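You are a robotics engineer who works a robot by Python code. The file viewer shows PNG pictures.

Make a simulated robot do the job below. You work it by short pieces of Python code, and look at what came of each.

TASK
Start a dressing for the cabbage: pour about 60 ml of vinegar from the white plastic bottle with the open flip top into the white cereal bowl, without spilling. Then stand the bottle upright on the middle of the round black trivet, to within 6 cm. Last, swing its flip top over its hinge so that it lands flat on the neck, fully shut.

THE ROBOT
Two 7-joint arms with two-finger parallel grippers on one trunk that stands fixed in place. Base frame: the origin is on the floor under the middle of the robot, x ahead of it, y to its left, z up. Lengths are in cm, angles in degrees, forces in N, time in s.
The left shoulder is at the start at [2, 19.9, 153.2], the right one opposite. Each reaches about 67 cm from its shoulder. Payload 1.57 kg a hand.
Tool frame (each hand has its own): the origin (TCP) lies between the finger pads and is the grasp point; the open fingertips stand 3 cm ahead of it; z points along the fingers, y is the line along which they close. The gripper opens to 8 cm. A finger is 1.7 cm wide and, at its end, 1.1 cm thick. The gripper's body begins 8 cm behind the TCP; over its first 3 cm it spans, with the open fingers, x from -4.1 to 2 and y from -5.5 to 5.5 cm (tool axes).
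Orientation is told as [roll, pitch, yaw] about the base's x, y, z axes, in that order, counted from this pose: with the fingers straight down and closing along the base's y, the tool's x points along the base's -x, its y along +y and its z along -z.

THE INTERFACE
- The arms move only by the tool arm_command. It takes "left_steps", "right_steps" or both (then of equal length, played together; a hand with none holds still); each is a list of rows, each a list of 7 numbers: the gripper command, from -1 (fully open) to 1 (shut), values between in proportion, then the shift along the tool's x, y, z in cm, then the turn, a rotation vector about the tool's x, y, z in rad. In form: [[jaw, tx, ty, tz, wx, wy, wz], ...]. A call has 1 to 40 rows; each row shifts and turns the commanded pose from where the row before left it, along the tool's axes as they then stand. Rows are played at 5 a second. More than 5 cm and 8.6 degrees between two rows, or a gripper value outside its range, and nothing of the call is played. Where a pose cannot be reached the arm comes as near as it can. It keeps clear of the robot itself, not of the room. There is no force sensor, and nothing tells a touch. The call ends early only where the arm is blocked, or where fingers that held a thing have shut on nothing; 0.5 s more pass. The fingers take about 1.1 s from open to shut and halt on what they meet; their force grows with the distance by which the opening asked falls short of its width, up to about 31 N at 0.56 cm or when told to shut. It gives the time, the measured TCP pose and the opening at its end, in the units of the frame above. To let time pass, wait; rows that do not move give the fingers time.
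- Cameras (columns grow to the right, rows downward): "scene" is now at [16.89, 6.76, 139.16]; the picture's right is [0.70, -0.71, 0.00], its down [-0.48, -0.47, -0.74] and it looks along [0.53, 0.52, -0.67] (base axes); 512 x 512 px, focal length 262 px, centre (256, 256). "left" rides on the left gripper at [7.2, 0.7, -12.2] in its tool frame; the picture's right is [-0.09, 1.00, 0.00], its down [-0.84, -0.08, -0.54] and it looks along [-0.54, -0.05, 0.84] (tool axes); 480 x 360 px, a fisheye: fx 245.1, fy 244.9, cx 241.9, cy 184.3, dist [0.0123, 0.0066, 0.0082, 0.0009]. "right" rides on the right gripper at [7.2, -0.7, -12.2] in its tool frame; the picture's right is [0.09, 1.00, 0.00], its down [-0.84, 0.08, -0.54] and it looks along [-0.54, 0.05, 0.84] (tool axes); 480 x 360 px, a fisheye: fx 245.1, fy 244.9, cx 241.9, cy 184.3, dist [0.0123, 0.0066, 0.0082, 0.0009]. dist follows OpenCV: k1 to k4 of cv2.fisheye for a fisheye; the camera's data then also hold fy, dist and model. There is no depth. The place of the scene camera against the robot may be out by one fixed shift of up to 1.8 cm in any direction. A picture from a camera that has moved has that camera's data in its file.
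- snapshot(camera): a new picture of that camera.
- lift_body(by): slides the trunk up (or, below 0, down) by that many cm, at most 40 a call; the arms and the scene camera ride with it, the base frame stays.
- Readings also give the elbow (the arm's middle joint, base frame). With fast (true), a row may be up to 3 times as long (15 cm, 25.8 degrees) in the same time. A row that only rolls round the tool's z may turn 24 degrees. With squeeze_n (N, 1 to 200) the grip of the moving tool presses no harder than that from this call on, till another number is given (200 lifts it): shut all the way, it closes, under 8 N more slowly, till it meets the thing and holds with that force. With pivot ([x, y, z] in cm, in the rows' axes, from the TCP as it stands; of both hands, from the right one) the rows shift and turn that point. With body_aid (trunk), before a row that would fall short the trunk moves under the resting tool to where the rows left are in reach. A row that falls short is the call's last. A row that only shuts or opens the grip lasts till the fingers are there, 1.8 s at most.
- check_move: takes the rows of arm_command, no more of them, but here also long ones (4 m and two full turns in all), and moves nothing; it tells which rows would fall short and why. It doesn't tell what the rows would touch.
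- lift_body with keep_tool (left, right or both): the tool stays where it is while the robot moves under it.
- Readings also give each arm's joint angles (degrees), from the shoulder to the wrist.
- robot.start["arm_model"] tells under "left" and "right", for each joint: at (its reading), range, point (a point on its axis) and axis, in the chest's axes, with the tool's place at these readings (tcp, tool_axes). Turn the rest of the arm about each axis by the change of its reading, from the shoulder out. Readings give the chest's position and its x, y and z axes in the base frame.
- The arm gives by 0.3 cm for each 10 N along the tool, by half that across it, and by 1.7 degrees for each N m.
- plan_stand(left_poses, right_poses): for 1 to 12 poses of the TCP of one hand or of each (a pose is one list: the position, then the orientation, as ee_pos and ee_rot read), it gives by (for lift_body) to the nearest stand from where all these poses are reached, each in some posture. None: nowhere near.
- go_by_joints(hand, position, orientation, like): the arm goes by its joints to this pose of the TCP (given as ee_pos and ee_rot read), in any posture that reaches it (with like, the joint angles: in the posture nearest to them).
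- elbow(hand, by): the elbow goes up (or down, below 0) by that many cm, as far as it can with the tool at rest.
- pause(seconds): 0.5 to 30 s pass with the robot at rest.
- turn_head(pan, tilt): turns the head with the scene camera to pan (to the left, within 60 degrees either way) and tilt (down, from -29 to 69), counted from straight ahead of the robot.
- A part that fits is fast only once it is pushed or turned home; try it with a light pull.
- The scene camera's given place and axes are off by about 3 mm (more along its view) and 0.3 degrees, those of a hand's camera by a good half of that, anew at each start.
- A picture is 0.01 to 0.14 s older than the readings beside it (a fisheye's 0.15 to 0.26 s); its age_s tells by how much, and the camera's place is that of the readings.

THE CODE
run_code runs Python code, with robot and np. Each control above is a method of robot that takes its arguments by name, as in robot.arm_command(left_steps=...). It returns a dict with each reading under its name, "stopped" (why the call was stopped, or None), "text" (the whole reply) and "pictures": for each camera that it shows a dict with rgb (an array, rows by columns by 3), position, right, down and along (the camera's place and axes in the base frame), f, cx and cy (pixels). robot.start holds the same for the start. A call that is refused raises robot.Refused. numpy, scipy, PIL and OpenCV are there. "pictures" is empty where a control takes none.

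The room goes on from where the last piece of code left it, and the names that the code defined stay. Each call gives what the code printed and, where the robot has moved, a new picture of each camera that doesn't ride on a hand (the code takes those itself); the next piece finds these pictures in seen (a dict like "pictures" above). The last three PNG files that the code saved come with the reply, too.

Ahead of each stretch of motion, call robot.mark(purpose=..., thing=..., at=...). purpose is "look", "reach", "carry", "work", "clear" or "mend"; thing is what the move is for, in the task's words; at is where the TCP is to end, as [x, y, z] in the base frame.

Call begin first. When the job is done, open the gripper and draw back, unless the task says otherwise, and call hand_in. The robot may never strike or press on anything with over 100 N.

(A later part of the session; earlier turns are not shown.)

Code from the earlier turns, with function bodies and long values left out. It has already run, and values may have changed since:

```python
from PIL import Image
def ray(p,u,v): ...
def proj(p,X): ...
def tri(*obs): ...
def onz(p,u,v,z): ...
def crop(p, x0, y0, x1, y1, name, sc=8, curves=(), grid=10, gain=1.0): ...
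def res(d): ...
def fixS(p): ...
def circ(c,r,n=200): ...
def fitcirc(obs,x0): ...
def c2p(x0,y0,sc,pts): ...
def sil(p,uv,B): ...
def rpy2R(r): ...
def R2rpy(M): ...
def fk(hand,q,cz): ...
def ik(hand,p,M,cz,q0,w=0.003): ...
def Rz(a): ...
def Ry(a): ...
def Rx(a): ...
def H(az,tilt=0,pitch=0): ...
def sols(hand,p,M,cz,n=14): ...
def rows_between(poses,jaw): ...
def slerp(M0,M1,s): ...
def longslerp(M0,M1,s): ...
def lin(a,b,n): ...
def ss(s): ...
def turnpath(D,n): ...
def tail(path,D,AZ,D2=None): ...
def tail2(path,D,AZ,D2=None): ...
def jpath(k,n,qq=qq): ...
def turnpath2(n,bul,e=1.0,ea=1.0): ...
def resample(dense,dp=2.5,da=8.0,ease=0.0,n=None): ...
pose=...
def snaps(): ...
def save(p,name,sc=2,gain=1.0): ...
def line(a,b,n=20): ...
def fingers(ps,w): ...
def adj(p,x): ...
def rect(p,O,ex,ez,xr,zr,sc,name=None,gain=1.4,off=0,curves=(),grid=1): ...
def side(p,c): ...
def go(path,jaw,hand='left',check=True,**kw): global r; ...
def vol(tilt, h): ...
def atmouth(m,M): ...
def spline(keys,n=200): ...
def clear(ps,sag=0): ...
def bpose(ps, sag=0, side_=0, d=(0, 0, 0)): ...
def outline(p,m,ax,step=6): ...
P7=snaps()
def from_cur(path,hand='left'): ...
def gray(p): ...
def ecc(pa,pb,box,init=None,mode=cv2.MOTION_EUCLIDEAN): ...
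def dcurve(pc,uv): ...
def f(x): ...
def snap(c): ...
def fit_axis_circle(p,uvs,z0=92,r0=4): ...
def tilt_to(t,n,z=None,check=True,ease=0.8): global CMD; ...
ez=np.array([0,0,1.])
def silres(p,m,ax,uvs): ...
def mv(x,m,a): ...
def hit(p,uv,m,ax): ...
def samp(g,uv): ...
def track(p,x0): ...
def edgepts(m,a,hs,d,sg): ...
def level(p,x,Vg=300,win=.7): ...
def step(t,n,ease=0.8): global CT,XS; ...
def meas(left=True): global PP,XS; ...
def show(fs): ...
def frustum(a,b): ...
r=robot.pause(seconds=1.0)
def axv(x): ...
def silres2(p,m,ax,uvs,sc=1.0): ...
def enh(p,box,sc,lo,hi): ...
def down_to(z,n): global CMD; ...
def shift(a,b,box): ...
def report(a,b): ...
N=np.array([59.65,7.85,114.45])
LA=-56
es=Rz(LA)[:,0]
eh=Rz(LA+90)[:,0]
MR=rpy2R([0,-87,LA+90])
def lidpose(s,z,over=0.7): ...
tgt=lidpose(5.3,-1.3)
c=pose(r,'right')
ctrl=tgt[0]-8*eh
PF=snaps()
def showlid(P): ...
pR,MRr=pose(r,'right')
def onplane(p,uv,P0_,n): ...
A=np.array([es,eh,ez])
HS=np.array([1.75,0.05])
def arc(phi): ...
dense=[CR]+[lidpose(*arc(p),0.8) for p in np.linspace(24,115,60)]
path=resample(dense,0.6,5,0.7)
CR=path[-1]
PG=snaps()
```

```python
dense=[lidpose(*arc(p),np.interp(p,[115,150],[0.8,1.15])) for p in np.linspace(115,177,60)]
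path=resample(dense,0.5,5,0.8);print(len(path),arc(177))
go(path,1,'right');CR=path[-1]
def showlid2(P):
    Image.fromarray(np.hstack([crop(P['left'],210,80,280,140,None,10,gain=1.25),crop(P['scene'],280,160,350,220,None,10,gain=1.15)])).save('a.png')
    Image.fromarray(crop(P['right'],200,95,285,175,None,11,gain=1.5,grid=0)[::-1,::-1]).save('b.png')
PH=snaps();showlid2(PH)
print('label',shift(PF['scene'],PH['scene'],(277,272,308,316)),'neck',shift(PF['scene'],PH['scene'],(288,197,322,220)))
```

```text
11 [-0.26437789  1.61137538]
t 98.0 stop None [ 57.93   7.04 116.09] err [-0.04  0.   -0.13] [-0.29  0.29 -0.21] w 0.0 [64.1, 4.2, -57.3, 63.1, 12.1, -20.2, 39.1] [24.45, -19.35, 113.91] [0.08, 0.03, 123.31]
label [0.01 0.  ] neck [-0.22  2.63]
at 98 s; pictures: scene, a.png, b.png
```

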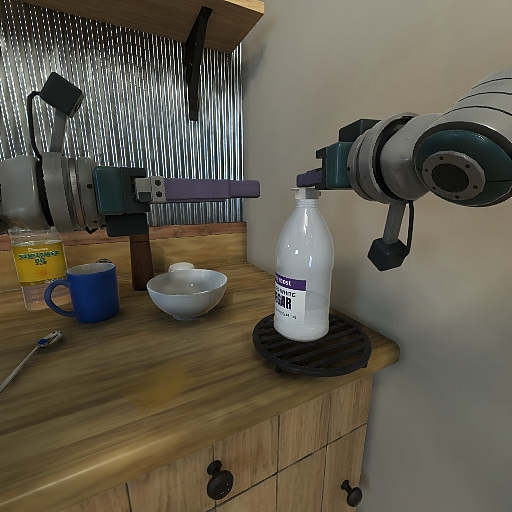

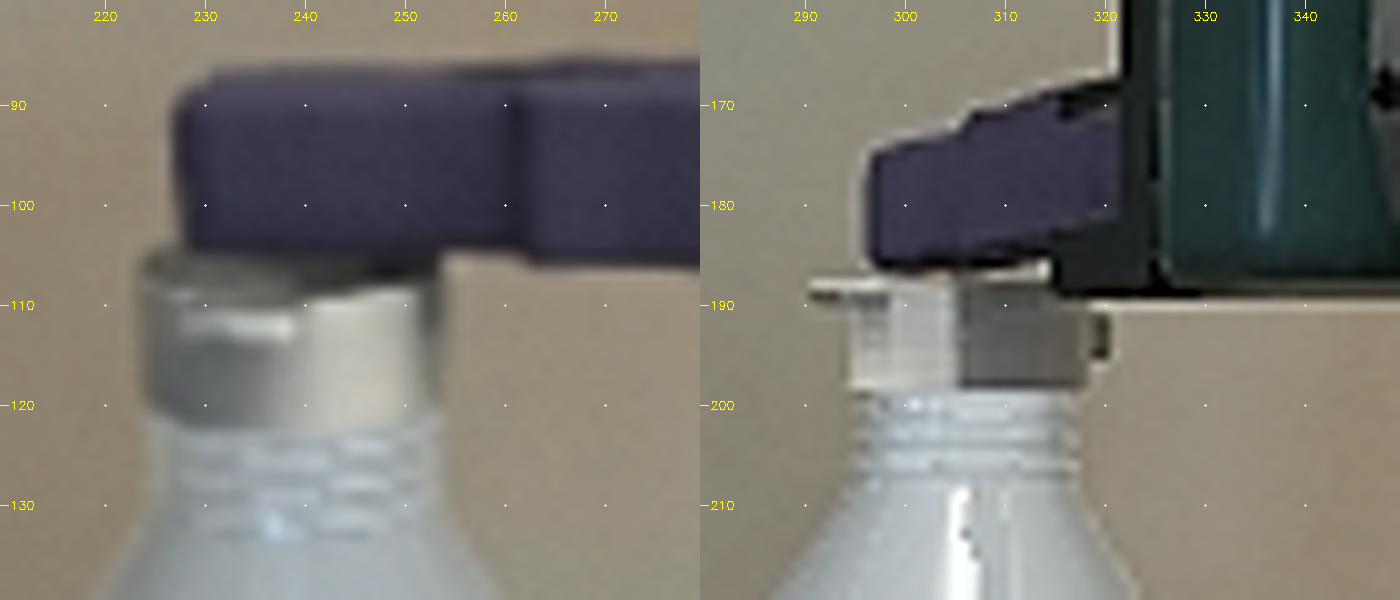

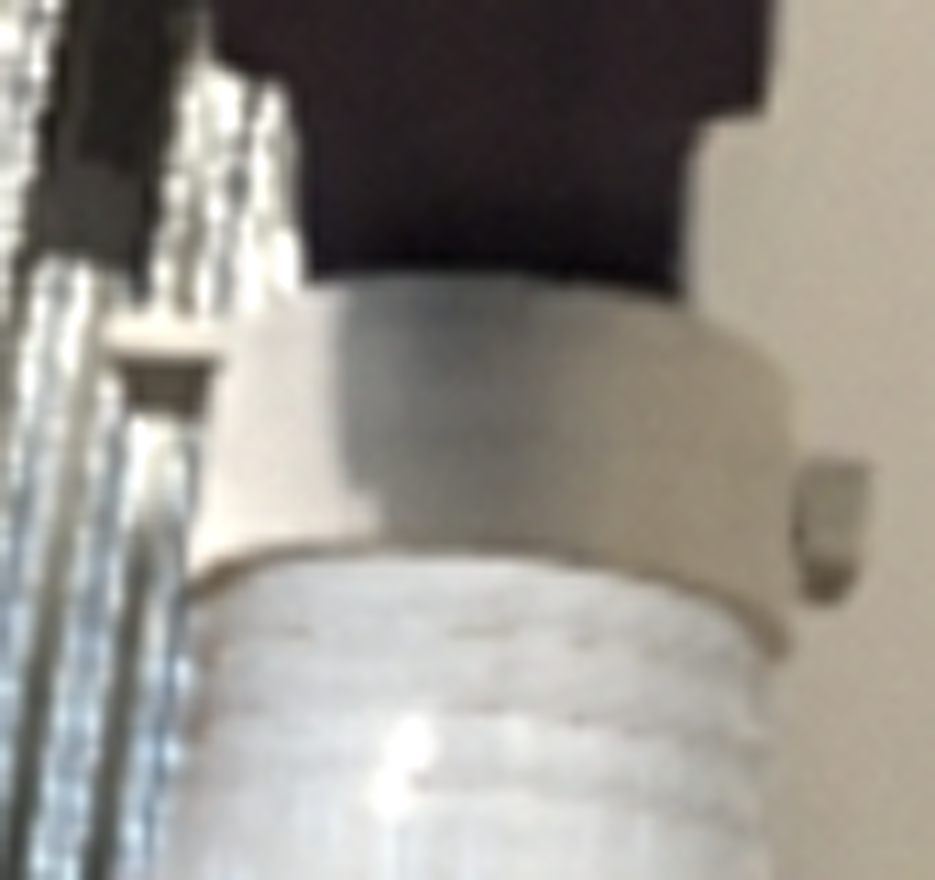

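```python
tgt=lidpose(-0.3,1.17,1.15)
go(resample([CR,tgt],1,1,0.8,n=3)+[tgt],1,'right');CR=tgt
PI=snaps();showlid2(PI)
print('label',shift(PF['scene'],PI['scene'],(277,272,308,316)),'mug',shift(PF['scene'],PI['scene'],(40,258,125,330)))
```

```text
t 98.9 stop None [ 57.99   7.03 116.02] err [ 0.04 -0.04  0.24] [-0.09 -0.11 -0.23] w 0.0 [63.5, 4.0, -56.8, 63.1, 11.2, -19.7, 39.1] [24.3, -19.65, 114.03] [0.11, 0.03, 123.32]
label [-0.02  0.33] mug [-0.08  0.21]
at 99 s; pictures: scene, a.png, b.png
```

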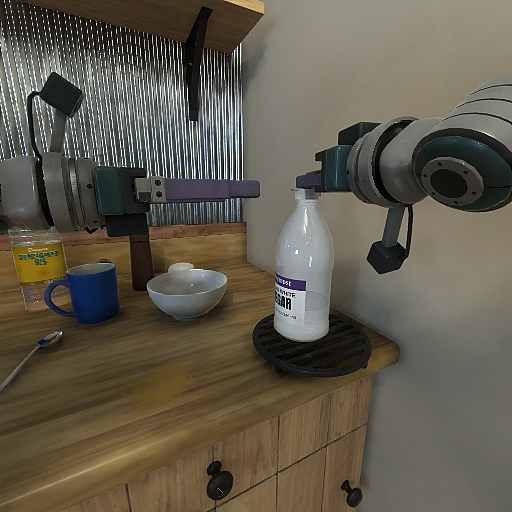

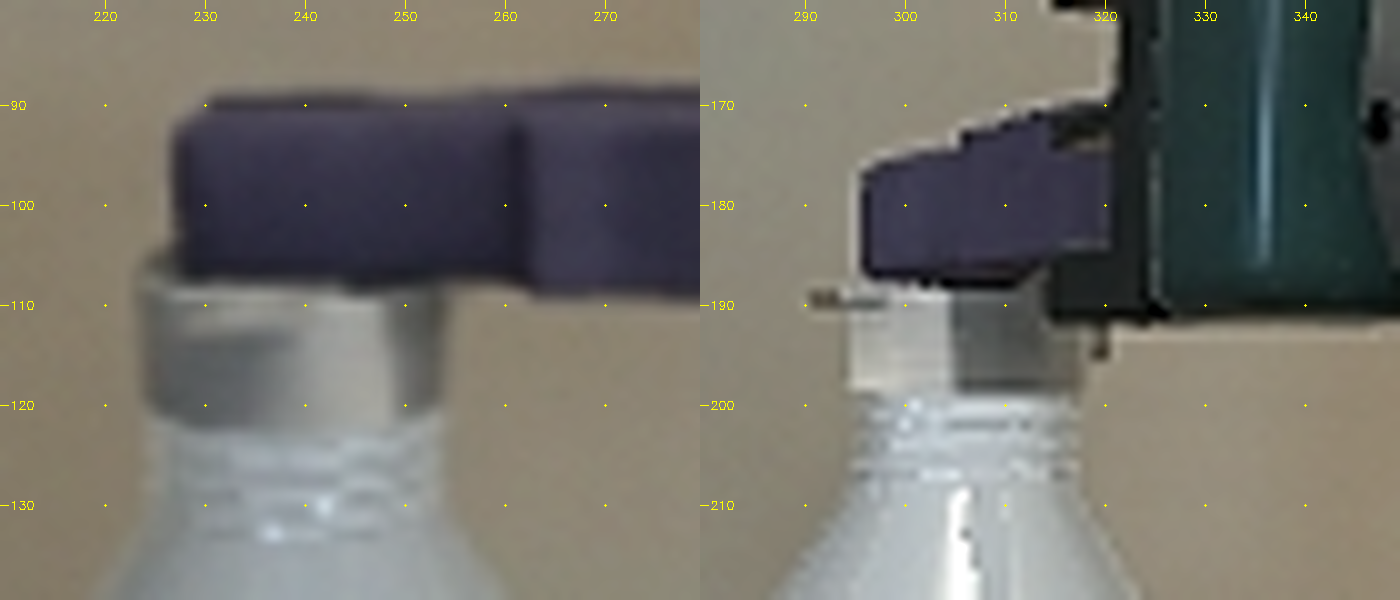

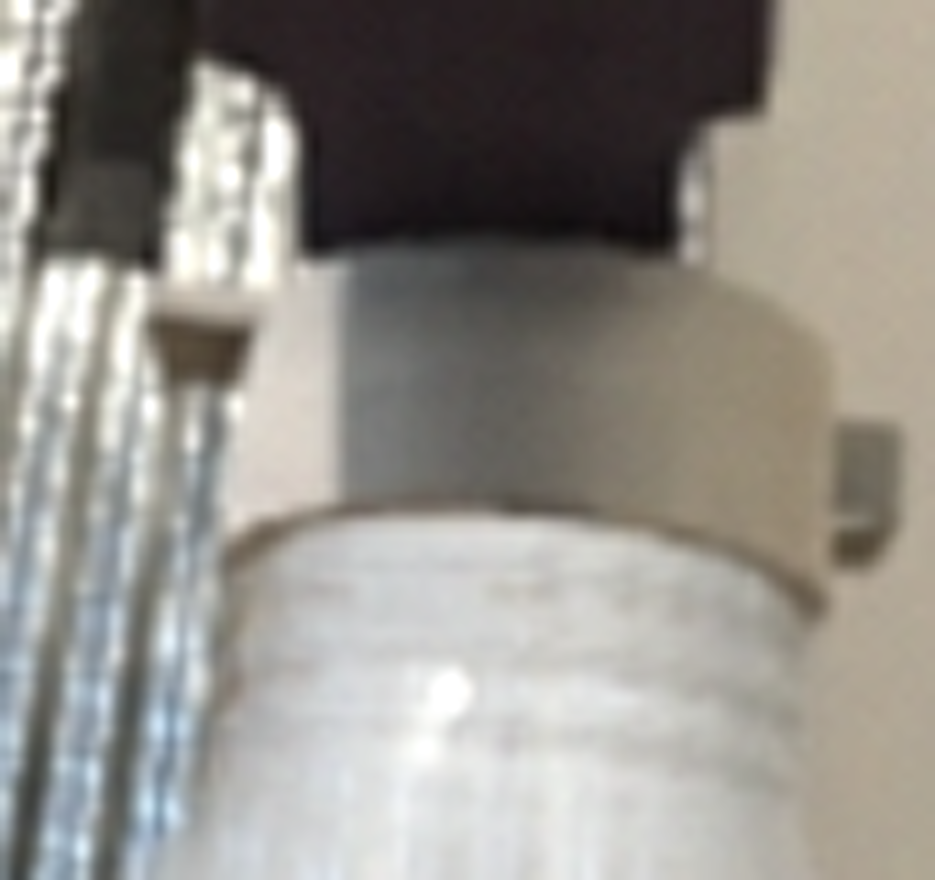

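```python
end=CR[0]-12*eh+1.0*es+[0,0,3.5];ctrl=CR[0]+[0,0,4]
dense=[((1-s)**3*CR[0]+3*s*(1-s)**2*ctrl+3*s*s*(1-s)*(ctrl-1*eh)+s**3*end,MR) for s in np.linspace(0,1,100)]
path=resample(dense,1.8,5,0.9);print(len(path))
robot.mark(purpose='clear',thing='flip top',at=end.tolist())
go(path,np.clip(np.linspace(2.4,-1.6,len(path))[1:],-1,1),'right');CR=path[-1]
PJ=snaps()
Image.fromarray(np.hstack([crop(PJ['left'],215,90,265,135,None,10,gain=1.1,grid=0),crop(PJ['scene'],282,172,332,217,None,10,gain=1.1,grid=0),crop(PJ['right'],222,70,272,115,None,10,gain=1.2,grid=0)[::-1,::-1]])).save('a.png')
crop(PJ['scene'],20,170,410,420,'b.png',4,gain=1.4,grid=0)
save(PJ['left'],'c.png',2,1.2)
print('label',shift(PF['scene'],PJ['scene'],(277,272,308,316)),'bowl',shift(P7['scene'],PJ['scene'],(140,275,200,325)),'trivet',shift(P7['scene'],PJ['scene'],(290,345,375,380)))
print('offset from trivet centre',np.linalg.norm(N[:2]-[58.4,6.0]))
```

```text
13
t 101.6 stop None [ 48.53  -0.59 119.39] err [-0.03 -0.12  0.11] [ 0.31  0.19 -0.23] w 7.94 [54.8, 29.8, -53.4, 111.6, 12.9, -42.3, 46.1] [20.8, -29.85, 112.12] [0.08, 0.03, 123.3]
label [ 0.01 -0.14] bowl [0.01 0.14] trivet [0.11 0.25]
offset from trivet centre 2.2327113561766105
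at 102 s; pictures: scene, a.png, b.png, c.png
```

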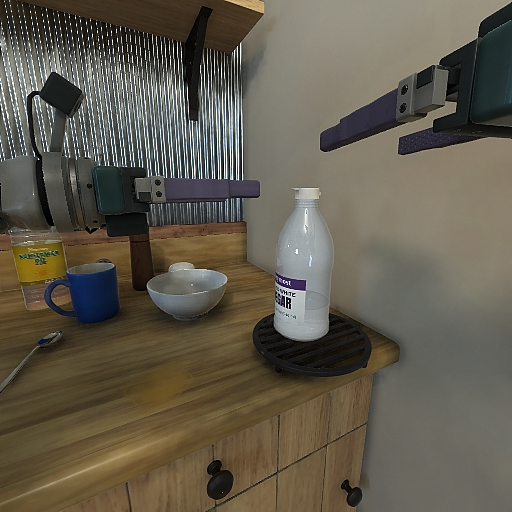

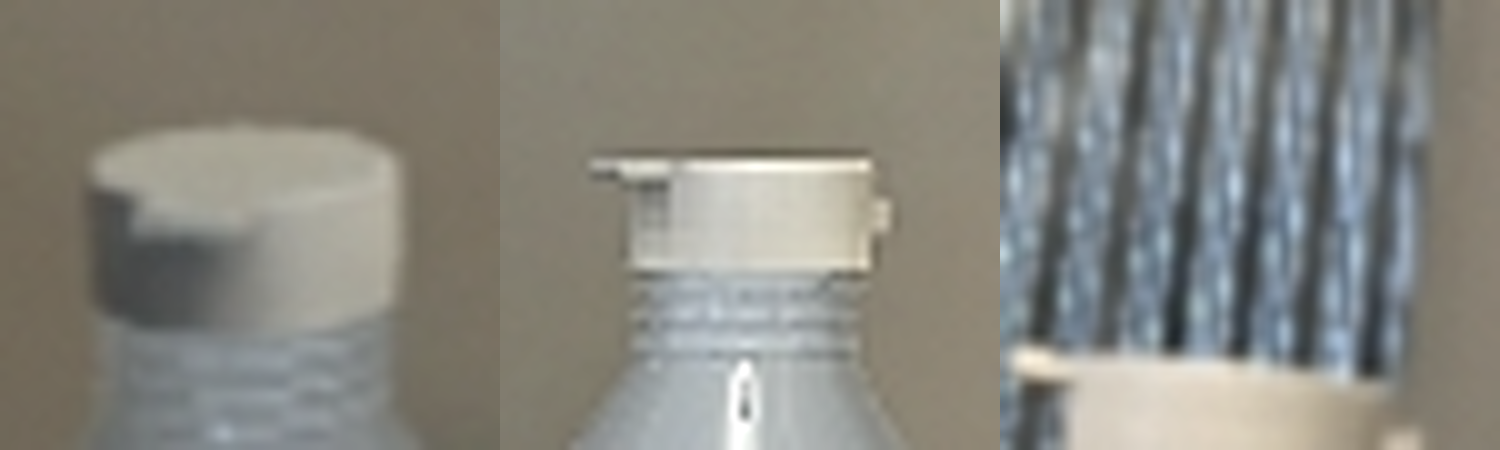

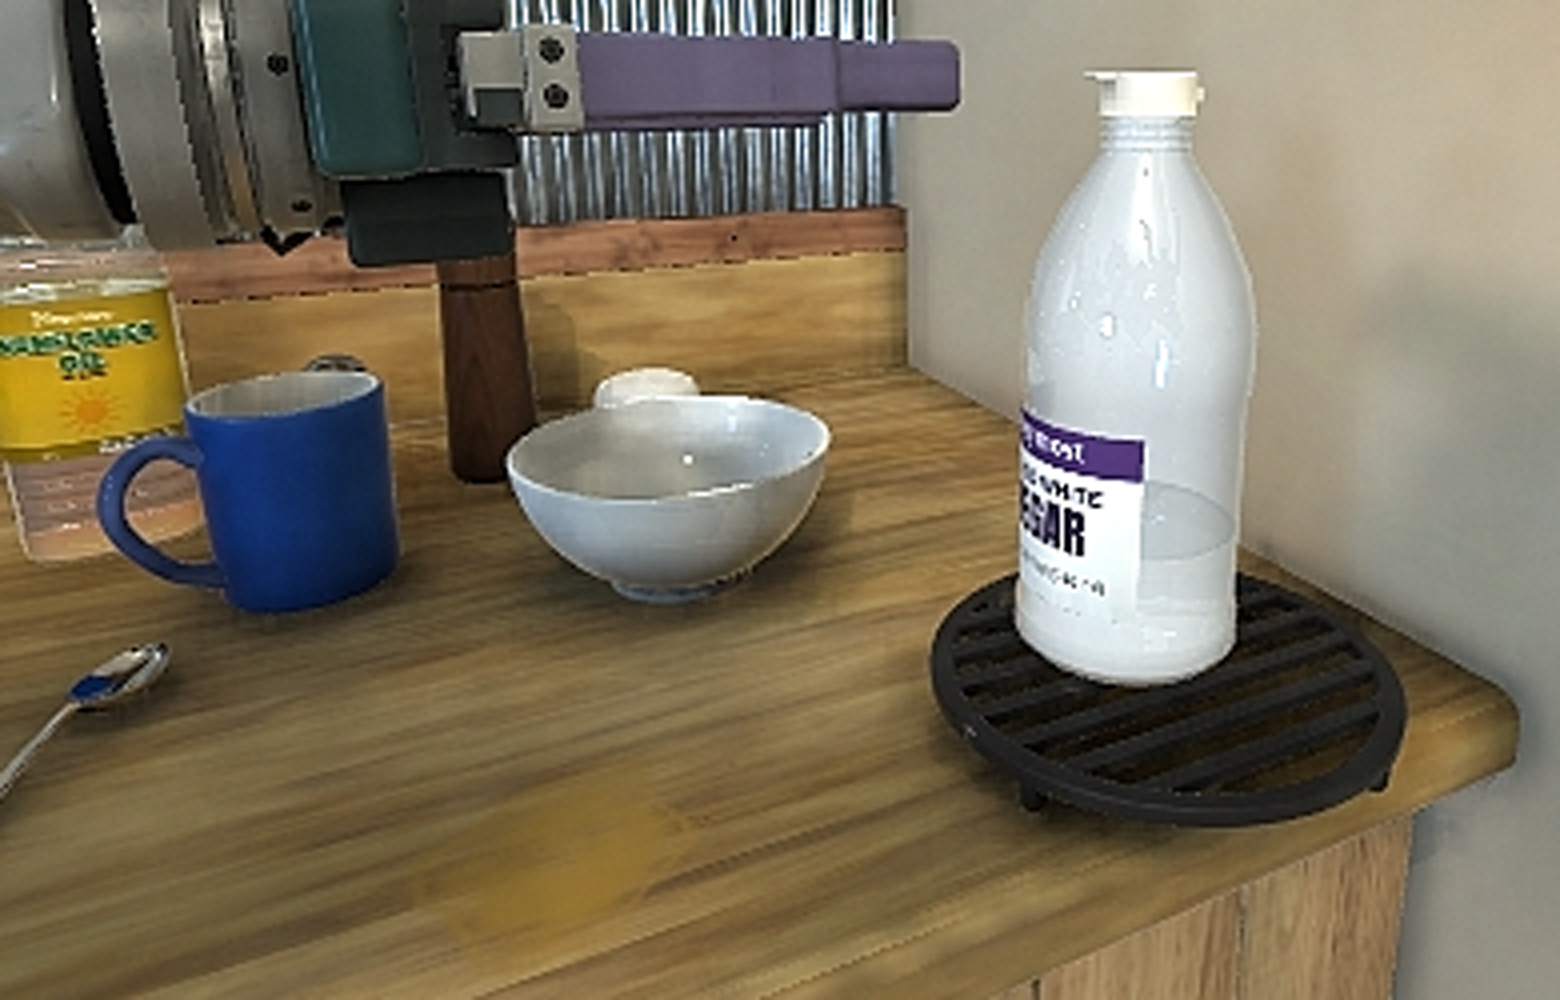

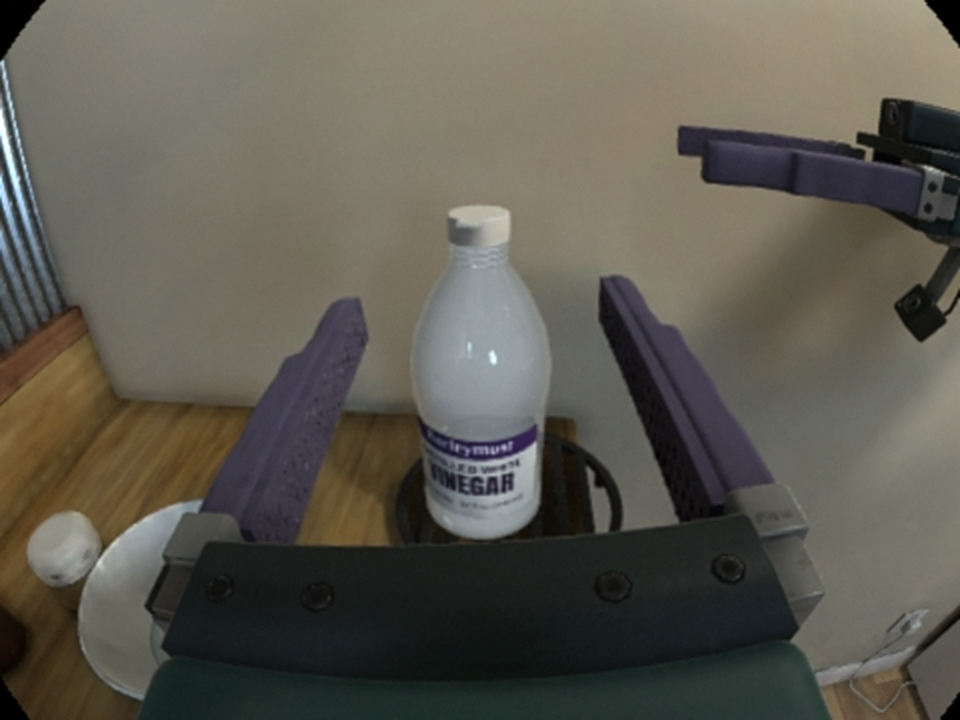

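Request:
hand_in()

```text
Handed in.
```

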